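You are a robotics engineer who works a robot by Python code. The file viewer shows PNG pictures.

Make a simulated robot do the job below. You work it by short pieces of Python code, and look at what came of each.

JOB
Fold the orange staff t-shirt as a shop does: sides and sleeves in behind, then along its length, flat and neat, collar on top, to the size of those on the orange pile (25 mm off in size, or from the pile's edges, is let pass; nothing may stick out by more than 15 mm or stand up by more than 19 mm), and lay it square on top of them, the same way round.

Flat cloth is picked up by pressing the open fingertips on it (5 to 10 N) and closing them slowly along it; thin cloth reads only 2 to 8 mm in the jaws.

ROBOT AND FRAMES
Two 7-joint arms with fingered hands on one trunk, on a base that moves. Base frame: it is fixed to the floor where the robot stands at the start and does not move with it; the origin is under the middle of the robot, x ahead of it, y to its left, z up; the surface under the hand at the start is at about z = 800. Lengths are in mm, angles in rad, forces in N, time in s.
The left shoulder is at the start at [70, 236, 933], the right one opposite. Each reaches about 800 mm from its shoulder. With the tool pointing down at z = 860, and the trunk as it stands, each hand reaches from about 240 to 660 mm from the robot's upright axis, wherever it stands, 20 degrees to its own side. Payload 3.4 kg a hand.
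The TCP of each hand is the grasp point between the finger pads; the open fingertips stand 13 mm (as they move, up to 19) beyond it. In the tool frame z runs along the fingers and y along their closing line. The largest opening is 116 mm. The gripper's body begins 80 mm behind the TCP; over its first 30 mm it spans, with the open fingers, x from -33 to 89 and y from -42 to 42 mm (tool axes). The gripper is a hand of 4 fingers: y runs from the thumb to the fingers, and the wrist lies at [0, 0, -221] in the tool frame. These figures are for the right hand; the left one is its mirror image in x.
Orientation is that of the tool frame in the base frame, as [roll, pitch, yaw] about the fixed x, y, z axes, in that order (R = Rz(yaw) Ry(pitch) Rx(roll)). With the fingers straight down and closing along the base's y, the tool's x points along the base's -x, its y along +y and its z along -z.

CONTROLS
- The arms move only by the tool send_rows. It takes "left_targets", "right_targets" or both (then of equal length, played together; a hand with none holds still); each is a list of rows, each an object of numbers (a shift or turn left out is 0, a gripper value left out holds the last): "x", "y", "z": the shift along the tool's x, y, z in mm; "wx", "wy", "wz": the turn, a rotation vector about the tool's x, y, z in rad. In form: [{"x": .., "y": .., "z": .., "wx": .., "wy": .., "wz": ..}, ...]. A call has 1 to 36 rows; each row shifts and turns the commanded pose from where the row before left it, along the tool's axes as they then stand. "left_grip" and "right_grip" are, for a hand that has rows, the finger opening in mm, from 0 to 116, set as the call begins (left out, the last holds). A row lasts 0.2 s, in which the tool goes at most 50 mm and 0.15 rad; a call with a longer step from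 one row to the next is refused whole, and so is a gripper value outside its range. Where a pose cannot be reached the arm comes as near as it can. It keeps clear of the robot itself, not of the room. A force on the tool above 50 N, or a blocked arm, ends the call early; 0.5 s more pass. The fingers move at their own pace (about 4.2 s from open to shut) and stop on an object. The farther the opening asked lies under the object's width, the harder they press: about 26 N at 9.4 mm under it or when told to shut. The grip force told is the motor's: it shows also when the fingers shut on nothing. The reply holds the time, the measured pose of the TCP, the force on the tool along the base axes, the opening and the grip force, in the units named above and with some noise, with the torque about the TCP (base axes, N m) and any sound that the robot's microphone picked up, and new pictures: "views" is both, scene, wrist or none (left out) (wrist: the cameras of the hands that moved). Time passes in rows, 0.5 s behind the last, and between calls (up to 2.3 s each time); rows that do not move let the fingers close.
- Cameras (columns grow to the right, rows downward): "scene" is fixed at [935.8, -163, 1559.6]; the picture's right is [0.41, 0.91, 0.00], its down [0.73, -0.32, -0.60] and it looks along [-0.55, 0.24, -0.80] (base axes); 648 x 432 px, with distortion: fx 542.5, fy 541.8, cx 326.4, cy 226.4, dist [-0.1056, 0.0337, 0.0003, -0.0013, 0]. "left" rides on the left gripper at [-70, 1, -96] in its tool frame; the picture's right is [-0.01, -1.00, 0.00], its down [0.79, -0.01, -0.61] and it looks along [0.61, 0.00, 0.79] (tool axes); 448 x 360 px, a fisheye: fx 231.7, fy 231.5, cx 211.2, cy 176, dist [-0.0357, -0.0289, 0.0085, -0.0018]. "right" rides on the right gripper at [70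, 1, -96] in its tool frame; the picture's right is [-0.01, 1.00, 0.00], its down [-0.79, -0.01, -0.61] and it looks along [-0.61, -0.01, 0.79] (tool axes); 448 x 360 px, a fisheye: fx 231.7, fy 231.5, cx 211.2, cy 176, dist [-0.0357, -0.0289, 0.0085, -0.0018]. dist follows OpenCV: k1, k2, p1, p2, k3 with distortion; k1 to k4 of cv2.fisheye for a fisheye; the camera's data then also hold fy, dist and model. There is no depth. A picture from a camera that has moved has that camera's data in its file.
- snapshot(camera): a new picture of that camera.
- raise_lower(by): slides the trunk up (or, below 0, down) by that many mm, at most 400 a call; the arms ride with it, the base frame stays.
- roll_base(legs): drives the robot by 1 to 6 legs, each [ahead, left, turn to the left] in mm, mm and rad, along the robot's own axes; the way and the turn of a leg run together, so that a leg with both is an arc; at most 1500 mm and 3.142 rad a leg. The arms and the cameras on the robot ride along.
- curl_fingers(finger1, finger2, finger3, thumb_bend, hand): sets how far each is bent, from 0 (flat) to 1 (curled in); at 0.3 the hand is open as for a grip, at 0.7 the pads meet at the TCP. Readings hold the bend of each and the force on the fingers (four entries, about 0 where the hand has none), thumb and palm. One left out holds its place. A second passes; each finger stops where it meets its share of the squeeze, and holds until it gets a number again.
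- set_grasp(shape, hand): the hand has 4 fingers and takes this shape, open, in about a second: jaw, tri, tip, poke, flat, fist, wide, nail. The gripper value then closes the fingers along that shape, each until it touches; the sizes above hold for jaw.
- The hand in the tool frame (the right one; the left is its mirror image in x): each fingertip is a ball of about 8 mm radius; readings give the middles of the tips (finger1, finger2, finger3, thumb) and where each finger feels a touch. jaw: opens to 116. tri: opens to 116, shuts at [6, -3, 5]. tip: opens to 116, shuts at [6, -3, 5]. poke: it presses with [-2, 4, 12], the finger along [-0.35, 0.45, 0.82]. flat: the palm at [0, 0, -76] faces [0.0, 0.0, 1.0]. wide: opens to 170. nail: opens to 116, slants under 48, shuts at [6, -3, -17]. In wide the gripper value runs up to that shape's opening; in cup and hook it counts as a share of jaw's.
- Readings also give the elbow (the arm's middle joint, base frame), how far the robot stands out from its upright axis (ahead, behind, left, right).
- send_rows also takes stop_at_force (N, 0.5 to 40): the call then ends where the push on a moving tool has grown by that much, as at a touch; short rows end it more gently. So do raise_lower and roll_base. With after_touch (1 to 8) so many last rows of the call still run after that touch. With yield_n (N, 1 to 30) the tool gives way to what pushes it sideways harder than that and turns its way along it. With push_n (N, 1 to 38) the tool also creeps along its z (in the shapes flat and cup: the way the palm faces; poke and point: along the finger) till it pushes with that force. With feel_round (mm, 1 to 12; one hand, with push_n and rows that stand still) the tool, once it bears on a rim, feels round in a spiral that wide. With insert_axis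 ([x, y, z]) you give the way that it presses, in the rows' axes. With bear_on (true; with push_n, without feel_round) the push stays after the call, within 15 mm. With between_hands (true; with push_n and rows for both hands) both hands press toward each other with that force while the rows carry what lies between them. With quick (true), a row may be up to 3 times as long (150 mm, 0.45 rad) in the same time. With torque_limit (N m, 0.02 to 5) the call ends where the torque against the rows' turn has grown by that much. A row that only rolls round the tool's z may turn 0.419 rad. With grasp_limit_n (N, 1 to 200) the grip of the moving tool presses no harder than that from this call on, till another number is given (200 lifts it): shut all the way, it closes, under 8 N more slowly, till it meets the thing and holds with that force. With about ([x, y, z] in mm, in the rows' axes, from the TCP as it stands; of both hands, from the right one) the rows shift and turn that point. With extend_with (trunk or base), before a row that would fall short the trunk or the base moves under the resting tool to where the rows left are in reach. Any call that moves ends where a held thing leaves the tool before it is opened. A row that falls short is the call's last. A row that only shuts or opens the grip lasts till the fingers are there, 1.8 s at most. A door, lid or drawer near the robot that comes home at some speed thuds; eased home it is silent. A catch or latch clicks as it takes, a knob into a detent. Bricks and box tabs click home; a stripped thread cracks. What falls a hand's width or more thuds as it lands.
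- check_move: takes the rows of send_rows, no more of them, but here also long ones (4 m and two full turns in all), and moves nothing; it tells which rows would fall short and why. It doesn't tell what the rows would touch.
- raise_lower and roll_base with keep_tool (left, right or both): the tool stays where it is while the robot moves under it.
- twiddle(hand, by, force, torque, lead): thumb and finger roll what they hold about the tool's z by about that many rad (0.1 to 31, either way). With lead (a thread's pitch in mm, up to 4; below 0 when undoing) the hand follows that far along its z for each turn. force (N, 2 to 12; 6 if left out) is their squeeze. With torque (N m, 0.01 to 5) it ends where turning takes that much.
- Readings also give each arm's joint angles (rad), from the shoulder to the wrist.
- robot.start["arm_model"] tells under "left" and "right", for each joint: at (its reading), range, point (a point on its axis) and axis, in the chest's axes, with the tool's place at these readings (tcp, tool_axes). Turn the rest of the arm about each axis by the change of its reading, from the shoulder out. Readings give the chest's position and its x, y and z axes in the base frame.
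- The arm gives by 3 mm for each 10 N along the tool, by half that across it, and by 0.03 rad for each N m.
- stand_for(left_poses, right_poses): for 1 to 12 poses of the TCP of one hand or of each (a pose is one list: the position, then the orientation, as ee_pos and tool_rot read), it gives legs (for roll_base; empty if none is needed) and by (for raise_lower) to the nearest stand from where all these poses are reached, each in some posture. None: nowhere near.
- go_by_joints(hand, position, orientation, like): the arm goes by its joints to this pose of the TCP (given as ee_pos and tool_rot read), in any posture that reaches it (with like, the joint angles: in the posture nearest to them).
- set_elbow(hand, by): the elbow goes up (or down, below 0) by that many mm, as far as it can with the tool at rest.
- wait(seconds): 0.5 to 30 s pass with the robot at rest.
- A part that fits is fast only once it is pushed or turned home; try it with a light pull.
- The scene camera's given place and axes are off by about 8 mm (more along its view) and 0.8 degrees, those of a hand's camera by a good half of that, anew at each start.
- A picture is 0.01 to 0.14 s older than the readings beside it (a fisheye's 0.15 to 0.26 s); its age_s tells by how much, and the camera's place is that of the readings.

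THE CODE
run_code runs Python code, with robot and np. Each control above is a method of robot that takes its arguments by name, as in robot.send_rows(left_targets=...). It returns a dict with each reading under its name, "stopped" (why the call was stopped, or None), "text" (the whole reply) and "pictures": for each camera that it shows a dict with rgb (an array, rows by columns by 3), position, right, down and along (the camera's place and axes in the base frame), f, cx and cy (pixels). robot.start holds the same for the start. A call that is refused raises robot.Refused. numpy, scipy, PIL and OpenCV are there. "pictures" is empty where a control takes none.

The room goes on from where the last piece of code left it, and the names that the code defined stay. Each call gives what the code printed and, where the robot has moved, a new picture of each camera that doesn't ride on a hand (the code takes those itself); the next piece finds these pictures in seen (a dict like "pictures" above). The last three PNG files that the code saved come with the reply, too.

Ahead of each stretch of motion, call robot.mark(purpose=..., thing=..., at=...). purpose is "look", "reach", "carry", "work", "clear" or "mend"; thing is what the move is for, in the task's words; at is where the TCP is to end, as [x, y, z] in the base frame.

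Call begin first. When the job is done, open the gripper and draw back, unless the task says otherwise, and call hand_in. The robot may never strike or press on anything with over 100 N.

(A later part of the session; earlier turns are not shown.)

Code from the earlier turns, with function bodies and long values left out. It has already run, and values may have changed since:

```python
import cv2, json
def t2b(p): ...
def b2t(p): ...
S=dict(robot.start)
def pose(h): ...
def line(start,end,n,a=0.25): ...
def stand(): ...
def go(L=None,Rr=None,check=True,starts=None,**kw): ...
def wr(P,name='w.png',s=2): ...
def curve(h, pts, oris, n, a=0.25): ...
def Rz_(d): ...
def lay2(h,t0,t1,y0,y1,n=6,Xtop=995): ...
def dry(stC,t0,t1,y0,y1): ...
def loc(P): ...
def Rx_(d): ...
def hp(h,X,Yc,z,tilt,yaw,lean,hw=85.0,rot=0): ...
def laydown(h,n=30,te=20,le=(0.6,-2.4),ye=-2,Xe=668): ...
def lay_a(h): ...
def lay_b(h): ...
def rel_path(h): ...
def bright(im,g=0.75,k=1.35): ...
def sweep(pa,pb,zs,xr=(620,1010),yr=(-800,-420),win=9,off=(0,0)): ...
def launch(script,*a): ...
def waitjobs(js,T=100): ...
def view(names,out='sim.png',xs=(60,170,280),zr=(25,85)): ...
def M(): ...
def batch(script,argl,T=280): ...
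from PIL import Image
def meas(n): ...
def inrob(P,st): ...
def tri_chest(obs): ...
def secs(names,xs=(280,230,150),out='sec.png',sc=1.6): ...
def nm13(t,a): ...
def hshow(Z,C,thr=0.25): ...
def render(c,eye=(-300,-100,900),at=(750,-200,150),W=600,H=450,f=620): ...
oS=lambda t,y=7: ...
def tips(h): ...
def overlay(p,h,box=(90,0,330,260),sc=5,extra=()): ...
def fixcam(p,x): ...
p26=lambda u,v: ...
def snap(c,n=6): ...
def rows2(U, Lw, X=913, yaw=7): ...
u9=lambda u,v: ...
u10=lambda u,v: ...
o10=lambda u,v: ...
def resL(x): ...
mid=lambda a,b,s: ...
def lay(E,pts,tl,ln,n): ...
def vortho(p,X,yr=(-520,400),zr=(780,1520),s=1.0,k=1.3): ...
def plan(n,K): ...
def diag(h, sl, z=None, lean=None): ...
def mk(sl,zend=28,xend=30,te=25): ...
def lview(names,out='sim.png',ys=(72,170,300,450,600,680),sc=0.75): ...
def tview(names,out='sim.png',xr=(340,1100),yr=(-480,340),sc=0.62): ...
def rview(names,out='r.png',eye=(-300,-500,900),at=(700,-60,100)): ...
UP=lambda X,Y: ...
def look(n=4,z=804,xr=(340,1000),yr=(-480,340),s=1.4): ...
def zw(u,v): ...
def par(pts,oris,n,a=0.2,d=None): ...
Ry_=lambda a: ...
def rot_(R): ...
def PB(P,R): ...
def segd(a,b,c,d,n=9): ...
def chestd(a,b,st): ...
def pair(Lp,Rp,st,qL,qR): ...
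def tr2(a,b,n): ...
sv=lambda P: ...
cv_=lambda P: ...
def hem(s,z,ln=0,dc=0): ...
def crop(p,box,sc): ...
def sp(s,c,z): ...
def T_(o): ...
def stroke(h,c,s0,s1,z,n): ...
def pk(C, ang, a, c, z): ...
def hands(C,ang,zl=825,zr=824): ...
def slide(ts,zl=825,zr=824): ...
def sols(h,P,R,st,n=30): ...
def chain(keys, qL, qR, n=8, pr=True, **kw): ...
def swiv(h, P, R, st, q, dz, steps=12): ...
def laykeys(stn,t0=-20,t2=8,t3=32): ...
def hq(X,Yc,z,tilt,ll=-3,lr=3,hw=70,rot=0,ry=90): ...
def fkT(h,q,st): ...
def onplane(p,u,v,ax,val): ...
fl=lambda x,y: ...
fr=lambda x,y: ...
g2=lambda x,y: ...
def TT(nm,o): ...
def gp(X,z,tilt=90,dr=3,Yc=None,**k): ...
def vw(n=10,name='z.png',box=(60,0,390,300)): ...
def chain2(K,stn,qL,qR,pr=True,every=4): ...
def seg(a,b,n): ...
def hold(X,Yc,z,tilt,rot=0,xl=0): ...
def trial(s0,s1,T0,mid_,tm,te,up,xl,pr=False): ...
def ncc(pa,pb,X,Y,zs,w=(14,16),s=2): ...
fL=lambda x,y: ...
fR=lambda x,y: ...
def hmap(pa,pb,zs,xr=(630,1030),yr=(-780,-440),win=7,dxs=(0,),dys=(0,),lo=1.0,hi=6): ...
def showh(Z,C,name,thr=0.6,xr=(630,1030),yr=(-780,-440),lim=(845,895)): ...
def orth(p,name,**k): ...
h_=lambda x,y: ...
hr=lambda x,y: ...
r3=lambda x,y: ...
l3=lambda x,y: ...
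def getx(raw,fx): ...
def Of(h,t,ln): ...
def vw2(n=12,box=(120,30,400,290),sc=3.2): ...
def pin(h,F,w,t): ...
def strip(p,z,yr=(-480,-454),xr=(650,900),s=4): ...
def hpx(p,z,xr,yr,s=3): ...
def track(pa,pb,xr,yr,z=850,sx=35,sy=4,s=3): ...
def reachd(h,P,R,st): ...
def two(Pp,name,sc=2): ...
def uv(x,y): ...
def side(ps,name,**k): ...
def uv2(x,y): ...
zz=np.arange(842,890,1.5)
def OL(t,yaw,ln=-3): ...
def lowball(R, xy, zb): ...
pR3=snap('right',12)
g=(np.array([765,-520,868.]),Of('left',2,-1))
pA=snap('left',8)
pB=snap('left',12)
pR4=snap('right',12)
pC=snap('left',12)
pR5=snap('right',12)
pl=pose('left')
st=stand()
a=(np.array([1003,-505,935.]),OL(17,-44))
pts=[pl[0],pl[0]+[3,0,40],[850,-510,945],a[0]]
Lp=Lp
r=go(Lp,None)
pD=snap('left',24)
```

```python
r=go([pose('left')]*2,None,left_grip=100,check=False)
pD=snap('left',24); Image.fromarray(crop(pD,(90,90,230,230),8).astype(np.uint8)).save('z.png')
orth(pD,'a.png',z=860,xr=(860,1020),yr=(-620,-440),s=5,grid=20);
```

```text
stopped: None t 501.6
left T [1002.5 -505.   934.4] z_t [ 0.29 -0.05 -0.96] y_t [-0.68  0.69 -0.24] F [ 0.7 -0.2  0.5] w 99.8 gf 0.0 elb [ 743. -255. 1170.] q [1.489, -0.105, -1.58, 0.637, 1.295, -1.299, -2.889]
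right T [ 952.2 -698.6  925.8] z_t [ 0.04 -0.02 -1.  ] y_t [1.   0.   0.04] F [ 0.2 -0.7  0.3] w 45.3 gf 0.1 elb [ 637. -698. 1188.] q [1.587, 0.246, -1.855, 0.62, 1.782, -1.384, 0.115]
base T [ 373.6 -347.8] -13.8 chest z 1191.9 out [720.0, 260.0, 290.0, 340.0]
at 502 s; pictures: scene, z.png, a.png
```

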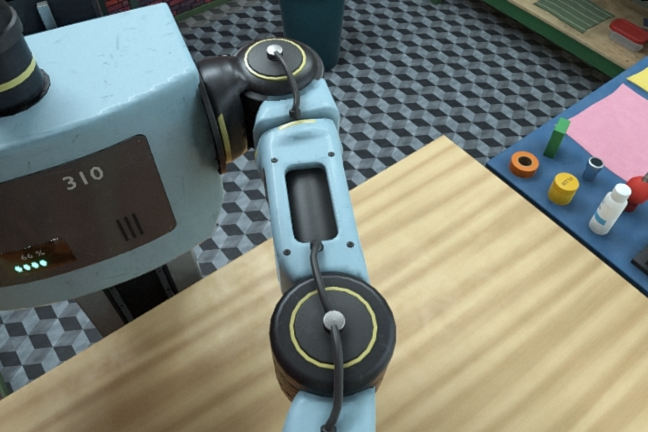

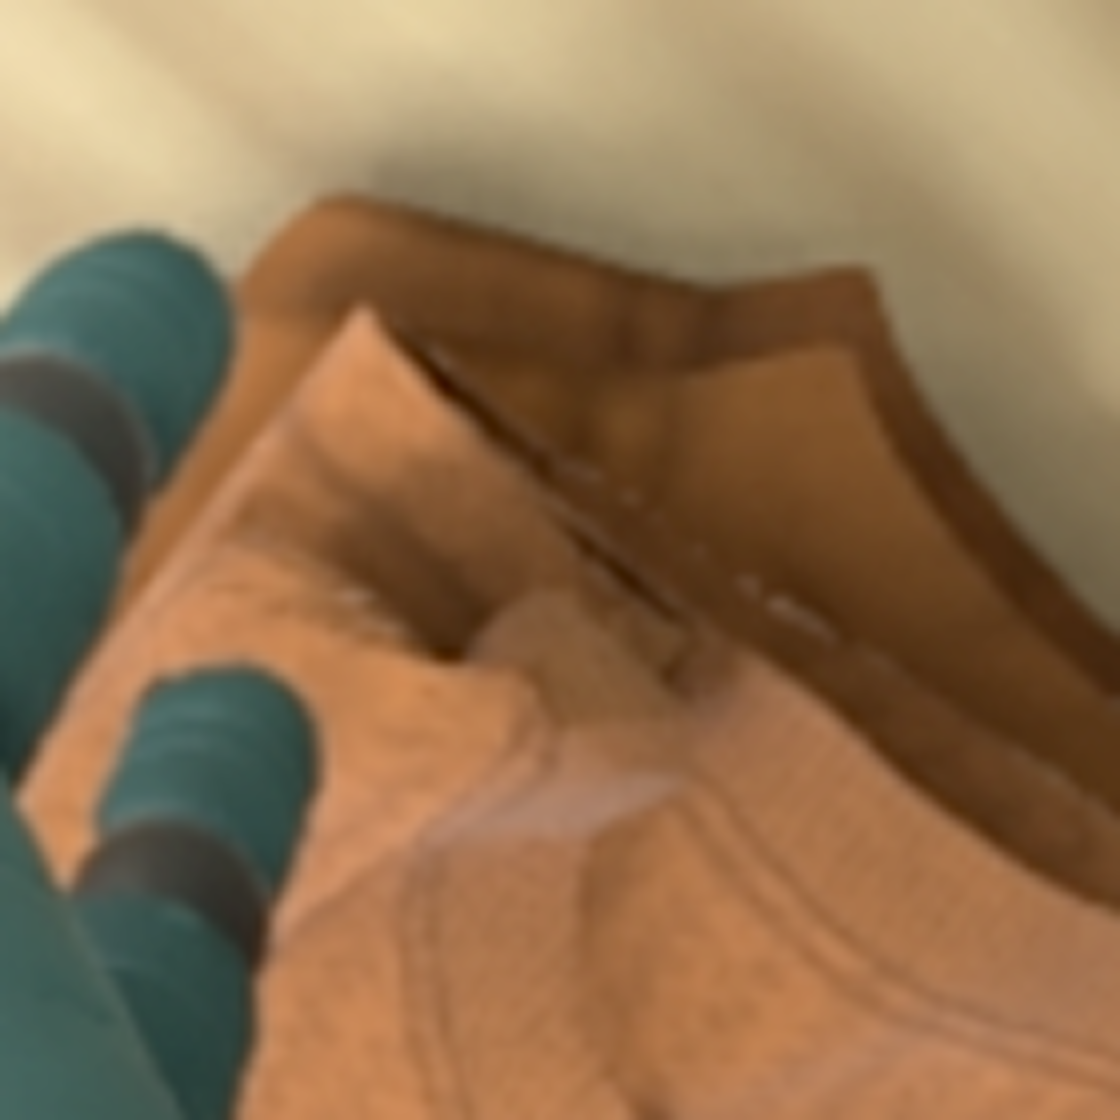

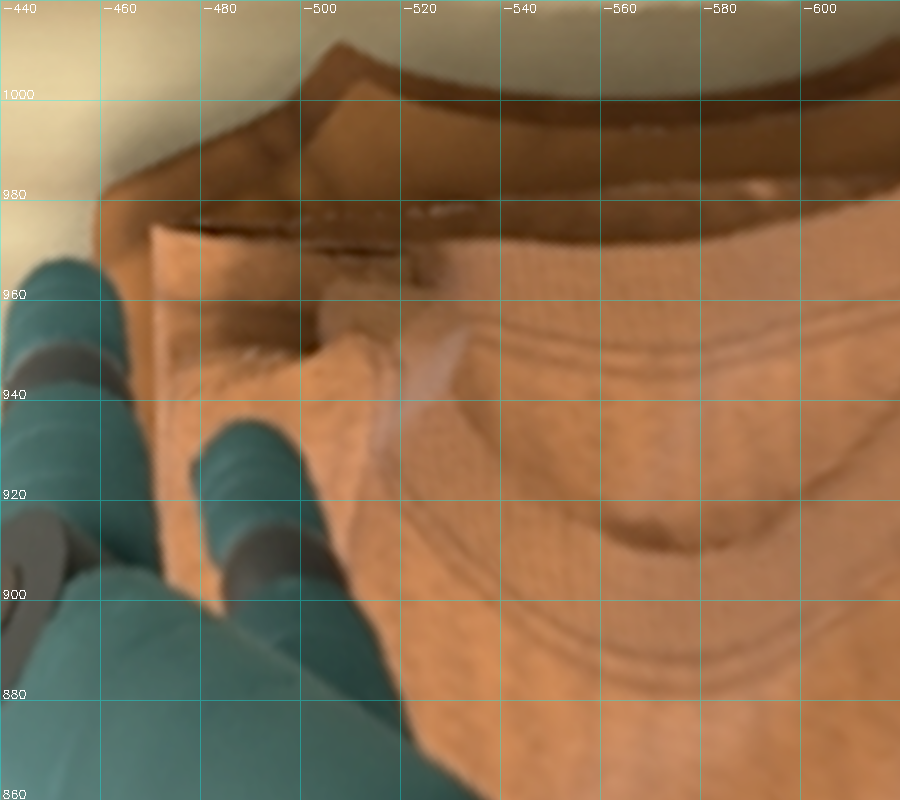

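```python
pl=pose('left'); st=stand()
a=(np.array([965,-531,912.]),Of('left',7,-10))
Lp=line(pl,a,10); print(round(reachd('left',*a,st)))
robot.mark(purpose='mend',thing='orange staff t-shirt',at=t2b(a[0]).tolist())
r=go(Lp,None,left_grip=44)
pE=snap('left',24); print(tips('left').round(1), b2t(np.array(pE['position'])).round())
Image.fromarray(np.hstack([crop(pD,(110,110,220,220),8),crop(pE,(160,50,270,160),8)]).astype(np.uint8)).save('z.png')
side([pD,pE],'a.png',z=865,xr=(890,1010),yr=(-580,-450),s=7,grid=20);
```

```text
567
stopped: None t 504.0
left T [ 965.3 -530.8  911.6] z_t [ 0.13 -0.17 -0.98] y_t [-0.99 -0.03 -0.13] F [ 1.3 -0.2 -0.4] w 42.8 gf 0.0 elb [ 740. -255. 1150.] q [1.4, -0.106, -1.435, 0.637, 1.333, -1.306, -2.14]
right T [ 952.1 -698.7  925.8] z_t [ 0.04 -0.02 -1.  ] y_t [1.   0.   0.04] F [-0.1 -0.8  0.1] w 45.3 gf 0.0 elb [ 637. -698. 1188.] q [1.587, 0.246, -1.855, 0.62, 1.782, -1.384, 0.113]
base T [ 373.6 -347.8] -13.8 chest z 1191.9 out [720.0, 260.0, 290.0, 340.0]
[[ 936.7 -514.9  899.5]
 [ 935.9 -551.2  906.4]
 [ 995.5 -549.8  913.3]
 [ 995.6 -513.   907.2]] [ 951. -444. 1001.]
at 504 s; pictures: scene, z.png, a.png
```

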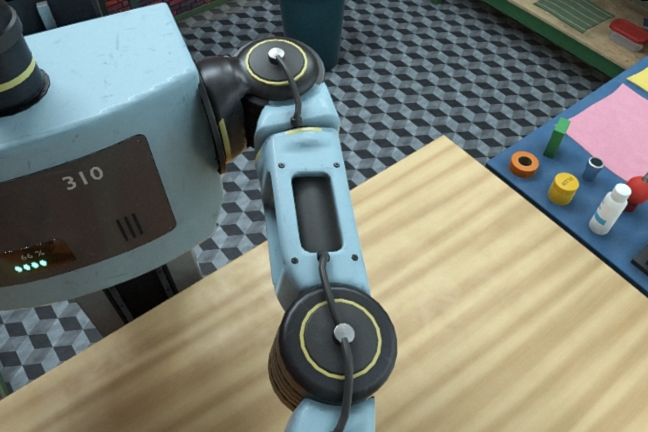

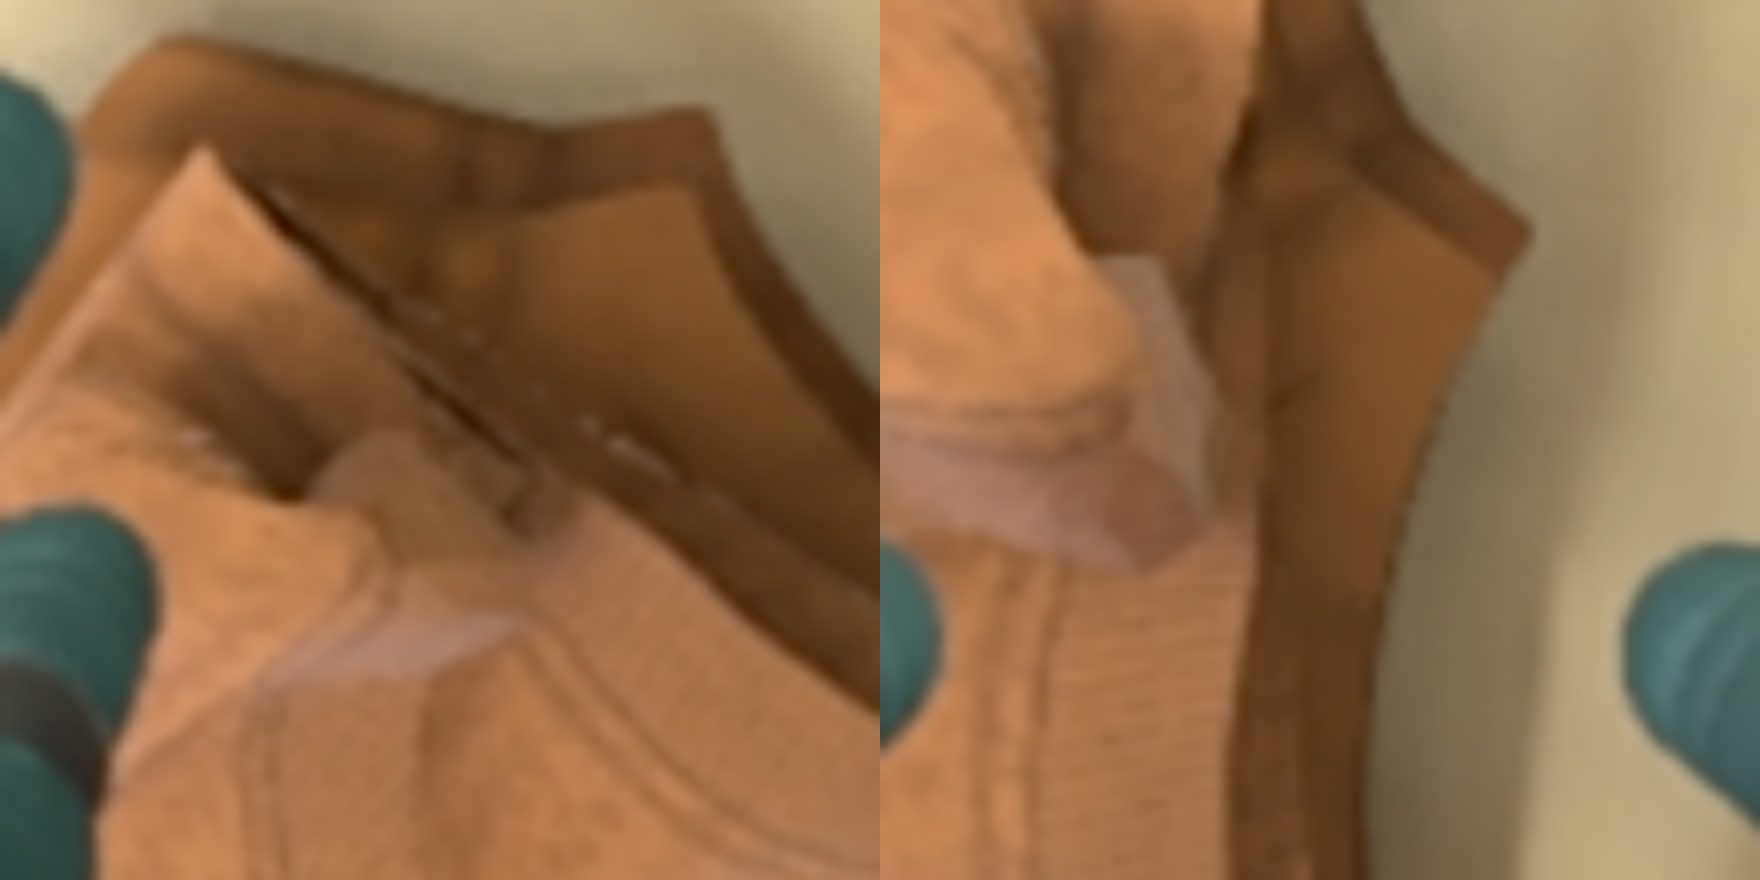

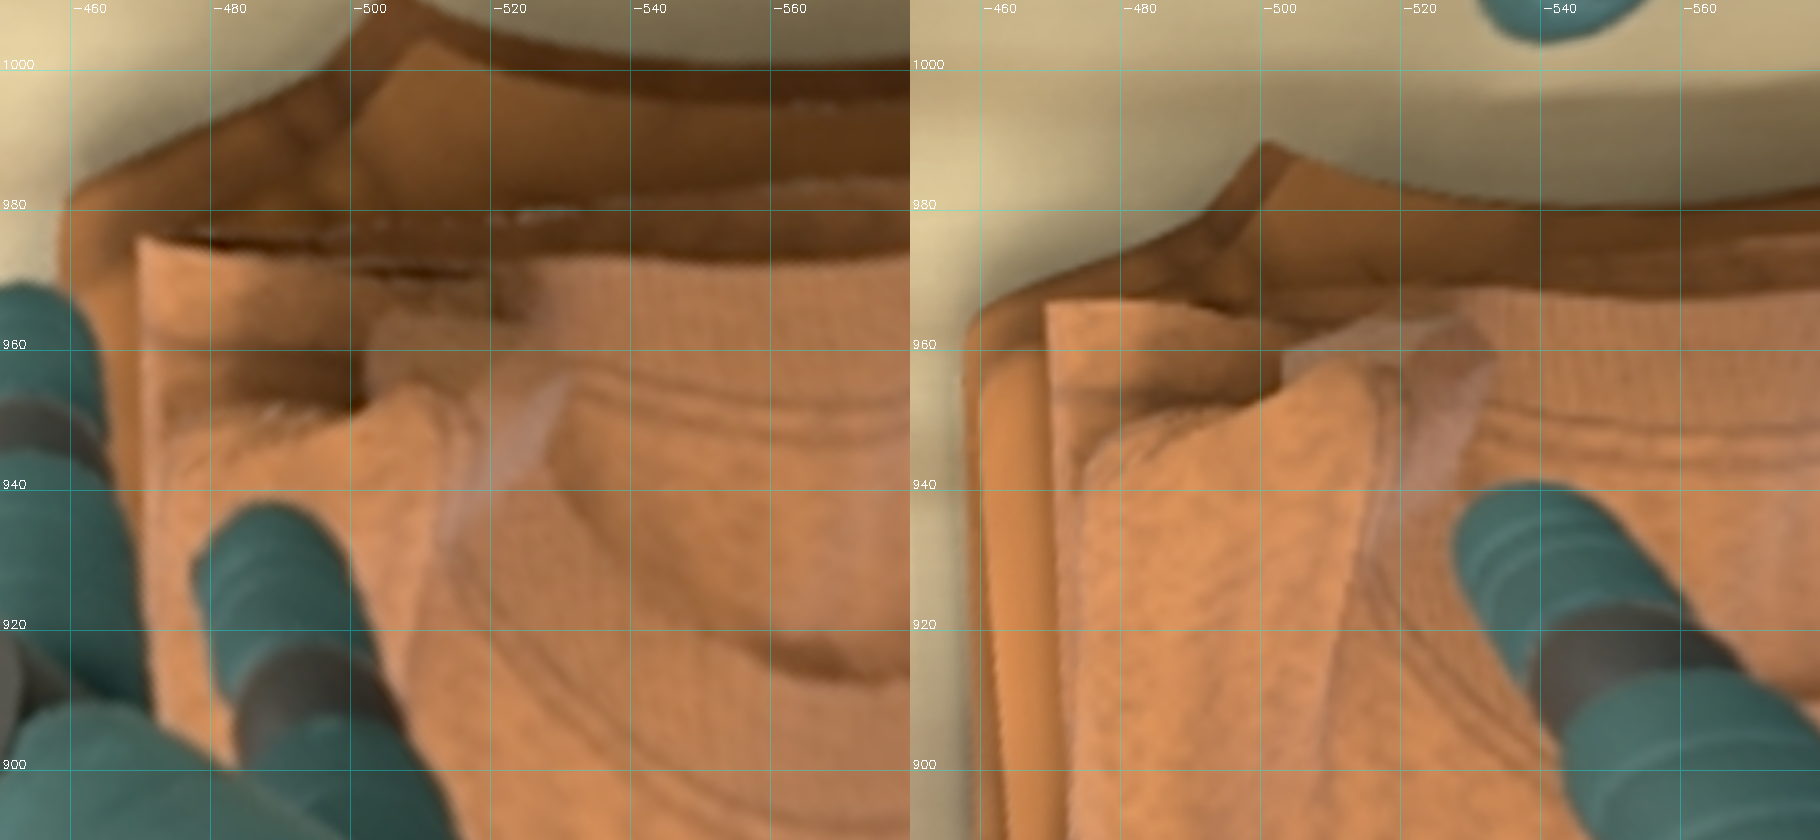

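```python
uD=lambda x,y:(110+(x+.5)/8-.5,110+(y+.5)/8-.5); uE=lambda x,y:(160+(x-880+.5)/8-.5,50+(y+.5)/8-.5)
for nm,a_,b_ in[('peak',(358,518),(1135,325)),('leg left',(385,430),(1155,258)),('leg left back',(303,497),(1095,258)),('inner corner a',(525,620),(1145,572)),('inner corner b',(520,570),(1210,520)),('stitch end',(392,575),(1125,400)),('pile tip',(688,188),(1497,280))]:
    TT(nm,[(pD,*uD(*a_)),(pE,*uE(*b_))])
m=hmap(pD,pE,zz,xr=(860,1010),yr=(-620,-440),win=3,lo=0.7,hi=4)
def showz(m,p,name):
    Z,C=m[3],m[4]
    im=cv2.applyColorMap(np.clip((Z-845)/40*255,0,255).astype(np.uint8),cv2.COLORMAP_JET)[:,:,::-1].copy(); im[C<0.6]=40
    im=cv2.resize(im,None,fx=5,fy=5,interpolation=cv2.INTER_NEAREST)
    for X in range(870,1000,10):
        for Y in range(-610,-440,10):
            i,j=1010-X,-440-Y
            if C[i,j]>=.6: cv2.putText(im,str(int(Z[i,j])-800),(j*5-8,i*5+4),0,0.45,(0,0,0),1)
        cv2.putText(im,str(X),(0,(1010-X)*5+4),0,0.4,(255,255,255),1)
    for Y in range(-600,-440,20): cv2.putText(im,str(Y),((-440-Y)*5-15,12),0,0.4,(255,255,255),1)
    Image.fromarray(np.hstack([im,orth(p,None,z=862,xr=(860,1010),yr=(-620,-440),s=5,grid=20)[:750,:900]]).astype(np.uint8)).save(name)
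showz(m,pE,'a.png')
def enh(p,box,sc):
    im=crop(p,box,sc).astype(np.uint8); lab=cv2.cvtColor(im,cv2.COLOR_RGB2LAB); lab[...,0]=cv2.createCLAHE(5,(4,4)).apply(lab[...,0]); return cv2.cvtColor(lab,cv2.COLOR_LAB2RGB)
Image.fromarray(np.hstack([enh(snap('left',40),(165,65,235,135),12),enh(pD,(130,145,200,215),12)])).save('z.png')
```

```text
peak [ 957.8 -505.6  873.3] [0.2, 0.2]
leg left [ 960.7 -508.3  853. ] [0.3, 0.3]
leg left back [ 955.  -500.8  870.5] [0.0, 0.0]
inner corner a [ 959.  -528.3  872.5] [0.4, 0.4]
inner corner b [ 964.  -522.7  874.1] [0.0, 0.0]
stitch end [ 956.7 -510.5  877.4] [0.7, 0.7]
pile tip [1000.6 -527.4  816. ] [0.2, 0.2]
at 504 s; pictures: a.png, z.png
```

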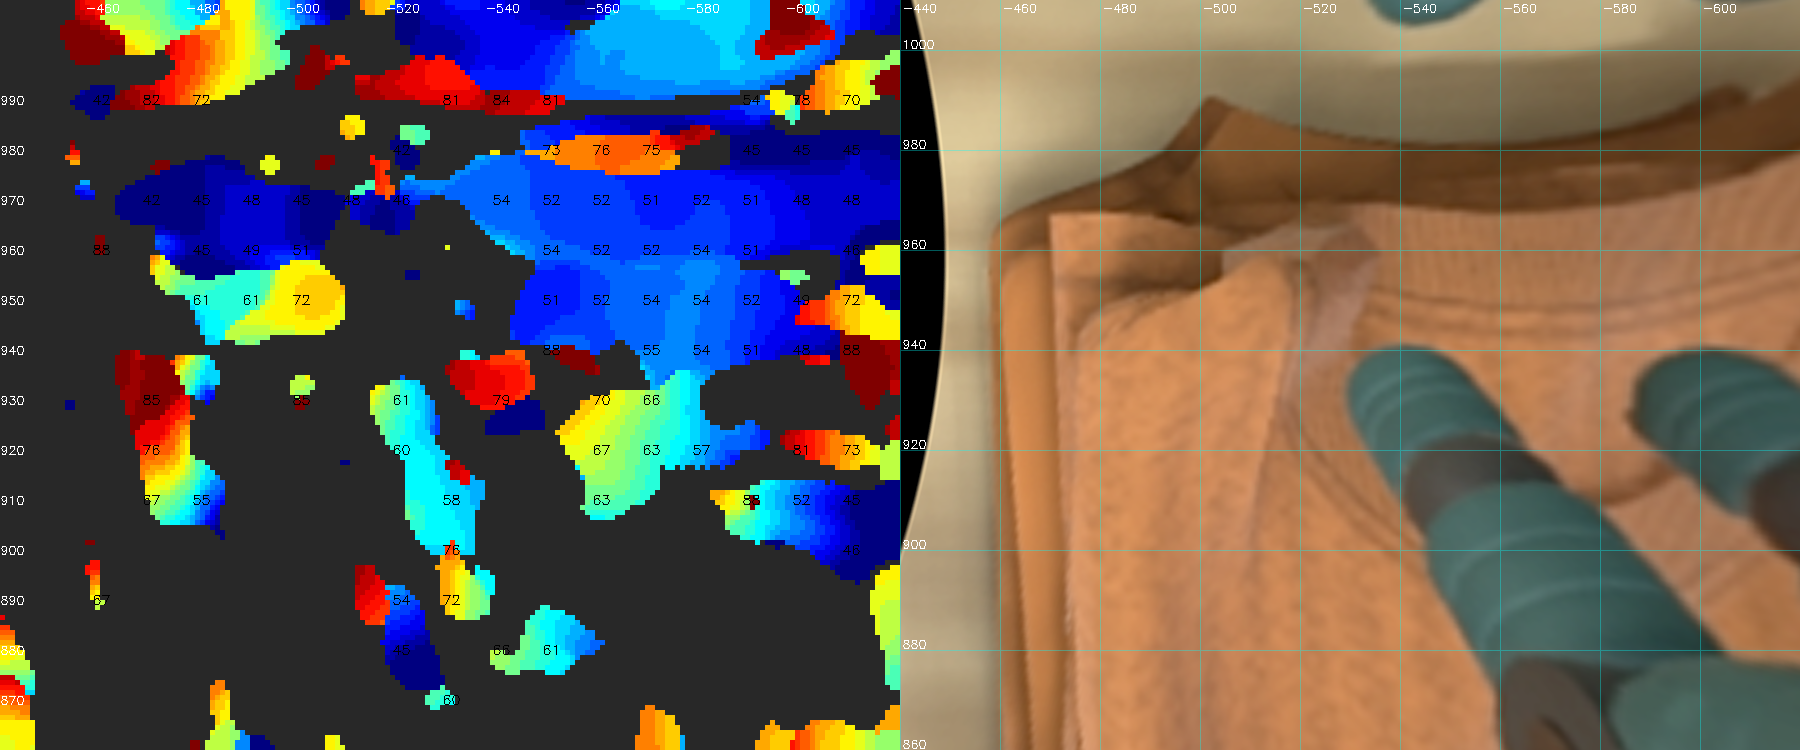

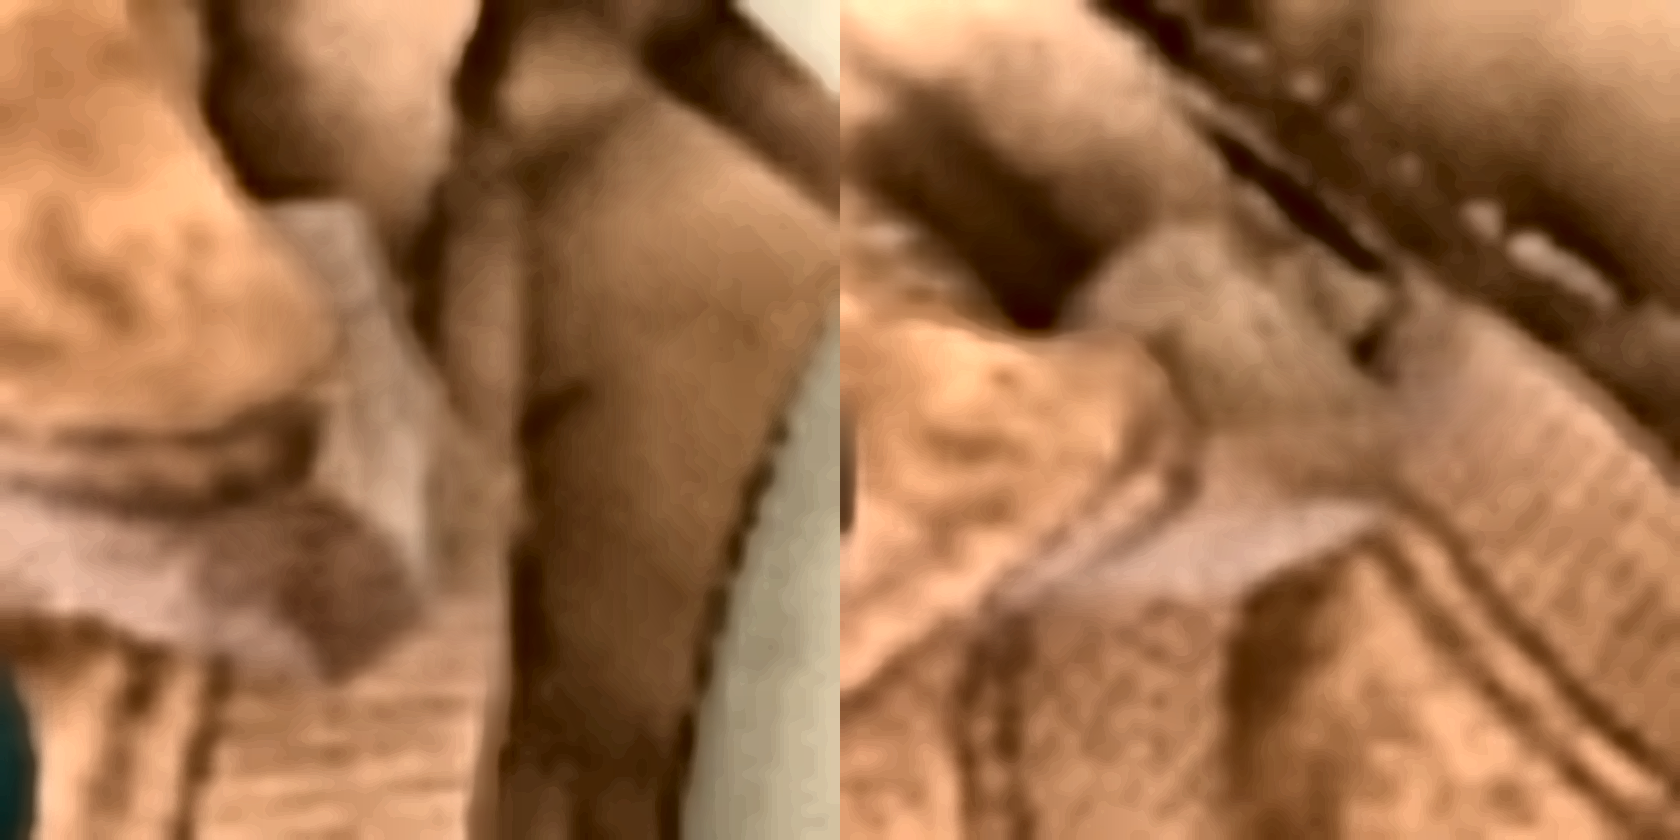

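```python
pl=pose('left'); st=stand()
Rg=Of('left',-2,-3)
g=(np.array([943.5,-469.5,866.]),Rg)
print(round(reachd('left',*g,st)),(g[0]+np.array([[19,19,5],[-19,19,5],[-19,-19,5],[19,-19,5]])@Rg.T).round(1))
Lp=curve('left',[pl[0],[947,-474,897],g[0]],[pl[1],Rg,Rg],10)
robot.mark(purpose='mend',thing='orange staff t-shirt',at=t2b(g[0]).tolist())
r=go(Lp,None,left_grip=22)
pF=snap('left',12); Image.fromarray(crop(pF,(130,70,300,240),6).astype(np.uint8)).save('z.png'); print(tips('left').round(1))
```

```text
562 [[ 925.1 -489.4  862.7]
 [ 923.7 -451.5  860.7]
 [ 961.6 -450.1  859.4]
 [ 963.  -488.1  861.3]]
stopped: None t 506.5
left T [ 943.2 -469.3  866. ] z_t [-0.03 -0.05 -1.  ] y_t [-1.   -0.03  0.04] F [1.1 0.  0.9] w 22.0 gf 0.0 elb [ 748. -229. 1132.] q [1.337, -0.009, -1.48, 0.689, 1.408, -1.422, -2.176]
right T [ 952.2 -698.4  925.9] z_t [ 0.04 -0.02 -1.  ] y_t [1.   0.   0.04] F [-0.3 -0.8  0.4] w 45.3 gf 0.1 elb [ 638. -697. 1189.] q [1.585, 0.244, -1.855, 0.618, 1.782, -1.382, 0.113]
base T [ 373.6 -347.8] -13.8 chest z 1192.9 out [720.0, 260.0, 290.0, 340.0]
[[ 923.  -451.8  861.1]
 [ 924.3 -489.4  864. ]
 [ 962.4 -487.6  861.7]
 [ 961.4 -451.5  860.5]]
at 507 s; pictures: scene, z.png
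```

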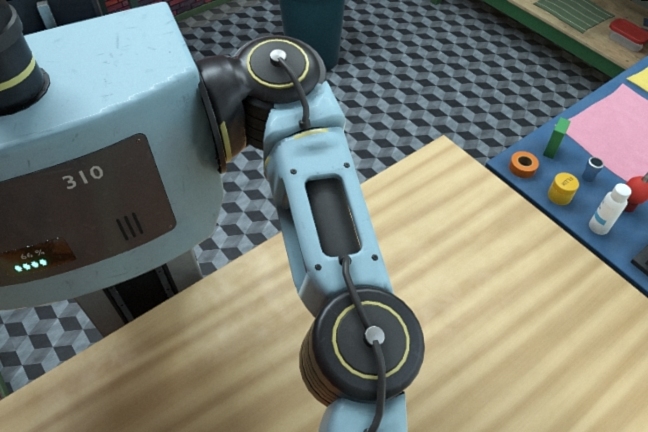

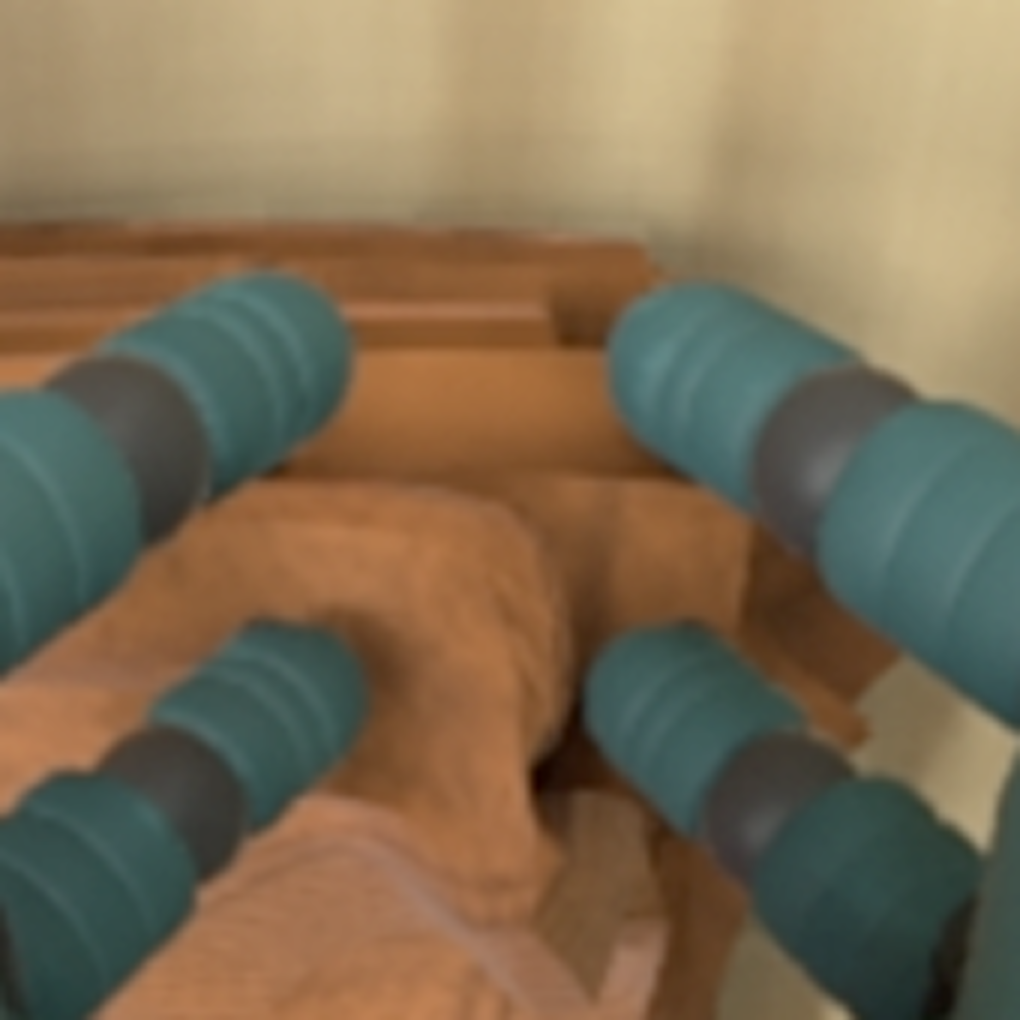

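```python
pl=pose('left'); a=(pl[0]+[0,0,-4.5],pl[1]); b=(a[0]+[-8,0,0],pl[1])
robot.mark(purpose='mend',thing='orange staff t-shirt',at=t2b(b[0]+[4,0,36]).tolist())
r=go(line(pl,a,2),None,check=False)
r=go(line(a,b,4,a=0)+[b]*2,None,starts={'left':a},left_grip=0,check=False)
pG=snap('left',8)
c=(b[0]+[4,0,36],pl[1])
r=go(line(b,c,8),None,starts={'left':b},check=False)
pH=snap('left',12)
Image.fromarray(np.hstack([crop(p,(130,100,300,290),5) for p in(pG,pH)]).astype(np.uint8)).save('z.png'); print(tips('left').round(1))
```

```text
stopped: None t 508.0
left T [ 942.8 -469.3  861.9] z_t [-0.03 -0.06 -1.  ] y_t [-1.   -0.03  0.04] F [0.4 0.  1.3] w 22.3 gf 0.1 elb [ 747. -231. 1130.] q [1.33, -0.012, -1.48, 0.681, 1.405, -1.415, -2.18]
right T [ 952.1 -698.5  925.9] z_t [ 0.04 -0.02 -1.  ] y_t [1.   0.   0.04] F [ 0.1 -1.  -0.2] w 45.3 gf 0.1 elb [ 638. -697. 1189.] q [1.585, 0.244, -1.855, 0.618, 1.782, -1.382, 0.113]
base T [ 373.6 -347.8] -13.8 chest z 1192.9 out [720.0, 260.0, 290.0, 340.0]
stopped: None t 509.9
left T [ 934.6 -468.6  862.2] z_t [-0.03 -0.06 -1.  ] y_t [-1.   -0.03  0.04] F [ 1.1 -0.3  2.2] w 0.0 gf 26.0 elb [ 750. -219. 1128.] q [1.323, 0.03, -1.482, 0.773, 1.398, -1.421, -2.128]
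right T [ 952.  -698.6  925.9] z_t [ 0.04 -0.02 -1.  ] y_t [1.   0.   0.04] F [-0.3 -1.   0.2] w 45.3 gf 0.1 elb [ 638. -697. 1189.] q [1.585, 0.244, -1.855, 0.616, 1.782, -1.382, 0.113]
base T [ 373.6 -347.8] -13.8 chest z 1192.9 out [720.0, 260.0, 290.0, 340.0]
stopped: None t 512.3
left T [ 938.4 -469.1  897.6] z_t [-0.03 -0.06 -1.  ] y_t [-1.   -0.03  0.04] F [ 1.  -0.3 -0.6] w 0.0 gf 26.3 elb [ 755. -216. 1143.] q [1.375, 0.045, -1.449, 0.808, 1.408, -1.487, -2.114]
right T [ 952.2 -698.5  925.9] z_t [ 0.04 -0.02 -1.  ] y_t [1.   0.   0.04] F [ 0.1 -1.   0.1] w 45.3 gf 0.1 elb [ 638. -697. 1189.] q [1.585, 0.244, -1.855, 0.618, 1.782, -1.382, 0.113]
base T [ 373.6 -347.8] -13.8 chest z 1192.9 out [720.0, 260.0, 290.0, 340.0]
[[ 930.7 -450.5  889.7]
 [ 929.7 -488.1  892.4]
 [ 944.8 -487.8  891.9]
 [ 939.6 -450.4  892.1]]
at 513 s; pictures: scene, z.png
```

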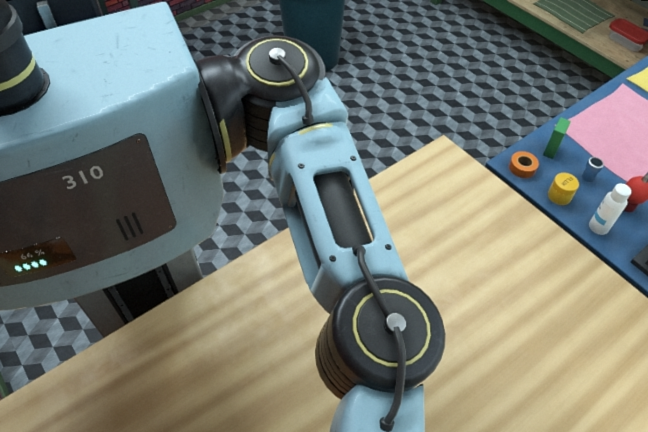

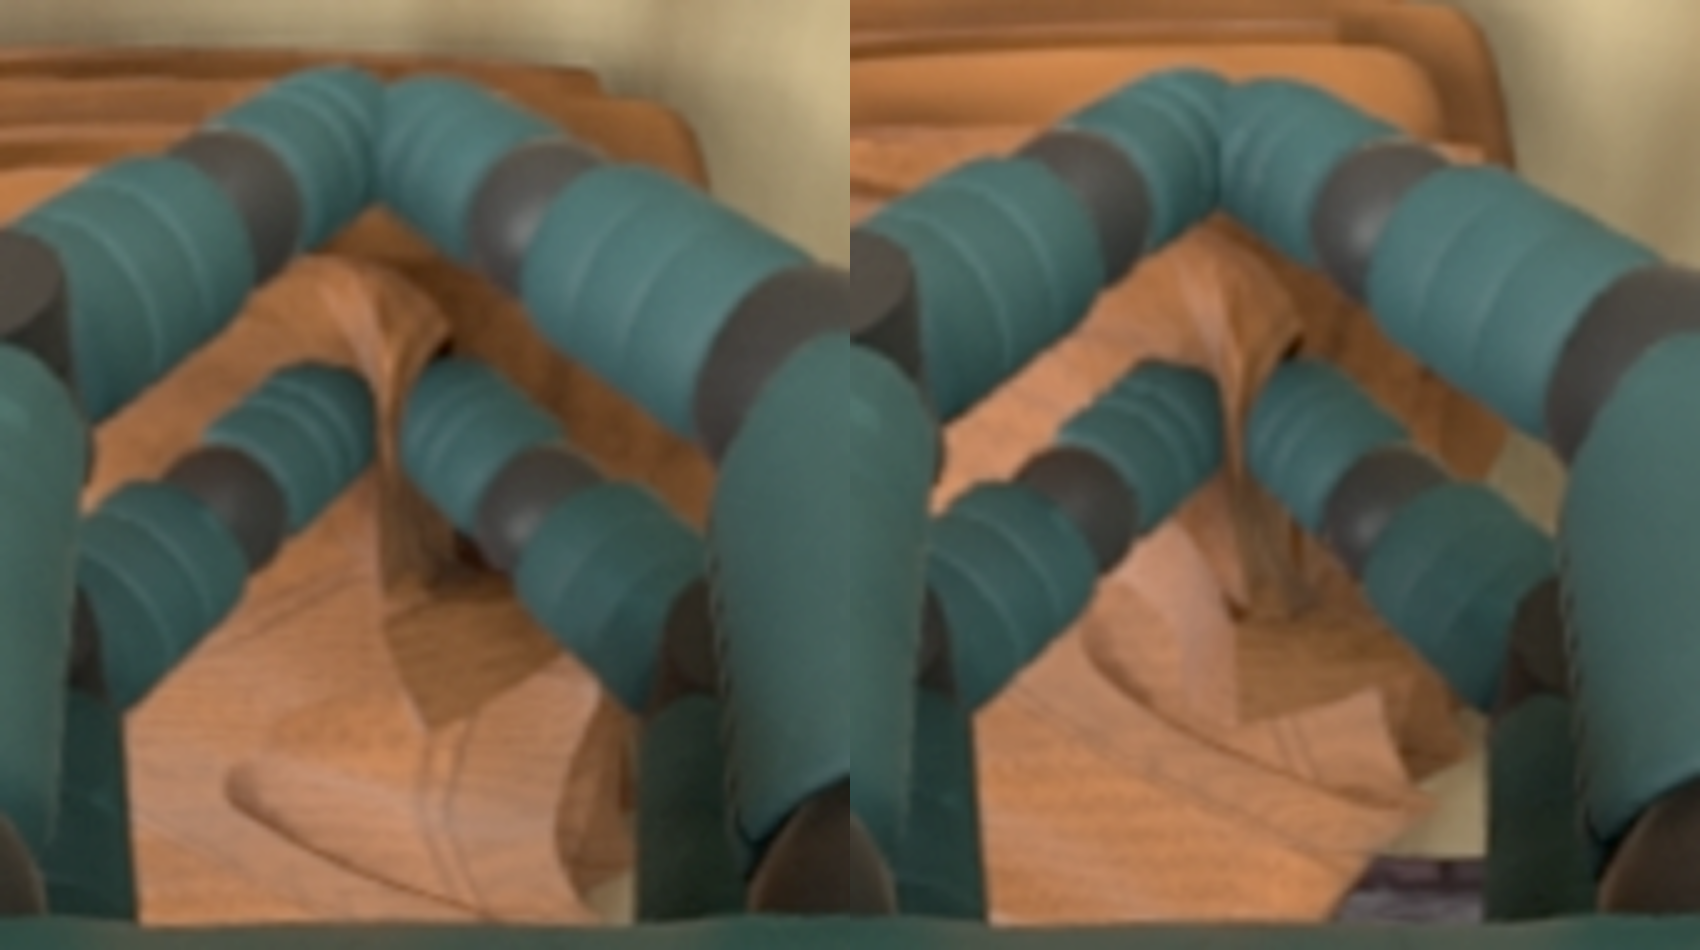

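```python
pH=snap('left',40)
Image.fromarray(np.hstack([crop(pH,(170,185,280,285),8).astype(np.uint8),enh(pH,(170,185,280,285),8)])).save('z.png')
pR6=snap('right',12); wr({'left':pH,'right':pR6},'w.png',2)
```

```text
at 518 s; pictures: z.png, w.png
```

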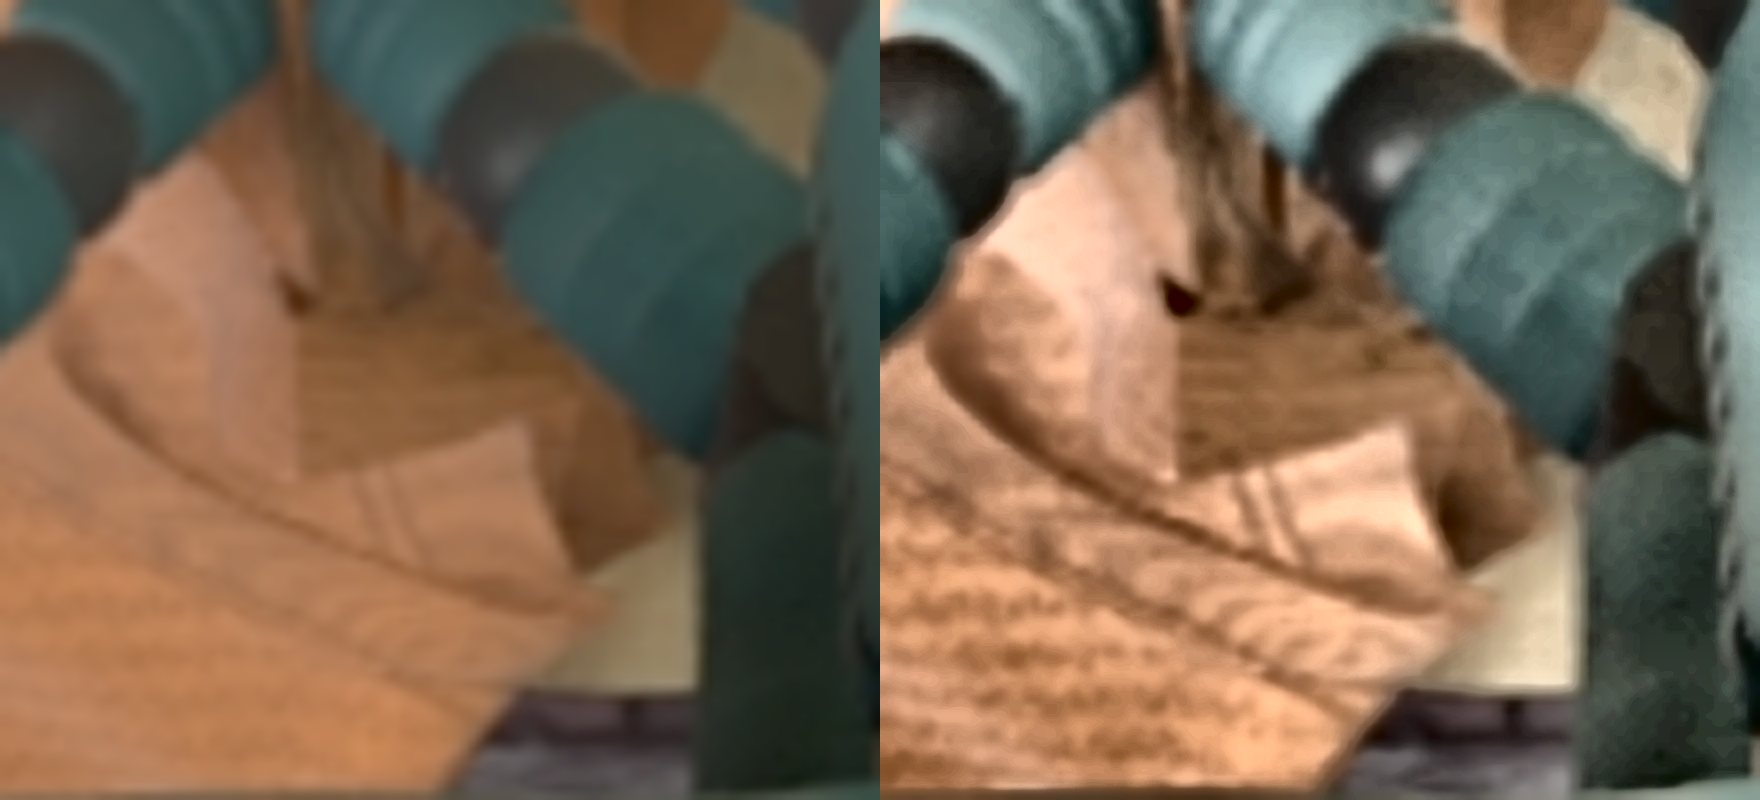

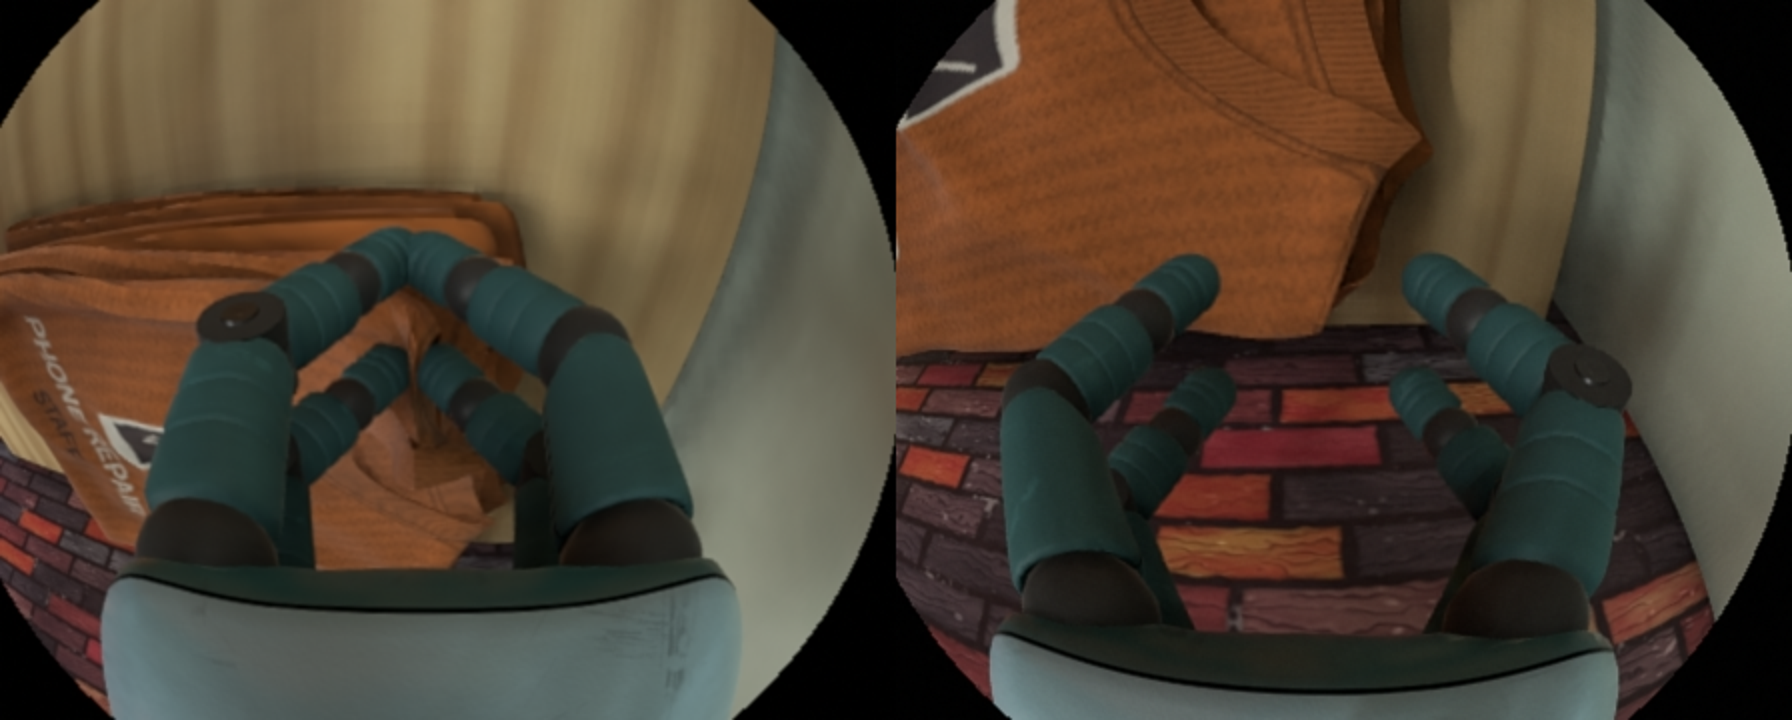

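```python
pl=pose('left'); a=(pl[0]+[7,0,-10],pl[1]); b=(a[0]+[2,-8,45],Of('left',0,-3))
robot.mark(purpose='mend',thing='orange staff t-shirt',at=t2b(a[0]).tolist())
r=go(line(pl,a,4),None,check=False)
robot.mark(purpose='clear',thing='orange staff t-shirt',at=t2b(b[0]).tolist())
r=go([a]*2+line(a,b,7),None,starts={'left':a},left_grip=70)
pI=snap('left',20)
Image.fromarray(crop(pI,(120,70,320,290),5).astype(np.uint8)).save('z.png'); orth(pI,'a.png',z=858,xr=(620,1020),yr=(-780,-440),s=2.6,grid=25);
```

```text
stopped: None t 519.0
left T [ 946.  -468.8  888. ] z_t [-0.03 -0.05 -1.  ] y_t [-1.   -0.03  0.04] F [0.3 0.  0.6] w 0.0 gf 25.9 elb [ 750. -226. 1141.] q [1.367, 0.003, -1.449, 0.712, 1.403, -1.468, -2.168]
right T [ 952.2 -698.4  925.9] z_t [ 0.04 -0.02 -1.  ] y_t [1.   0.   0.04] F [-0.3 -1.1  0.3] w 45.3 gf 0.1 elb [ 638. -697. 1189.] q [1.585, 0.244, -1.855, 0.618, 1.782, -1.382, 0.113]
base T [ 373.6 -347.8] -13.8 chest z 1192.9 out [720.0, 260.0, 290.0, 340.0]
stopped: None t 522.0
left T [ 947.5 -477.   932.7] z_t [ 0.   -0.05 -1.  ] y_t [-1.   -0.04  0.  ] F [ 0.9 -0.   0.3] w 70.7 gf 0.1 elb [ 755. -225. 1164.] q [1.454, 0.012, -1.466, 0.771, 1.438, -1.515, -2.108]
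right T [ 952.3 -698.5  925.8] z_t [ 0.04 -0.02 -1.  ] y_t [1.   0.   0.04] F [-0.  -0.9  0.3] w 45.3 gf 0.1 elb [ 638. -697. 1189.] q [1.583, 0.244, -1.855, 0.618, 1.782, -1.382, 0.113]
base T [ 373.6 -347.8] -13.8 chest z 1193.3 out [720.0, 260.0, 290.0, 340.0]
at 522 s; pictures: scene, z.png, a.png
```

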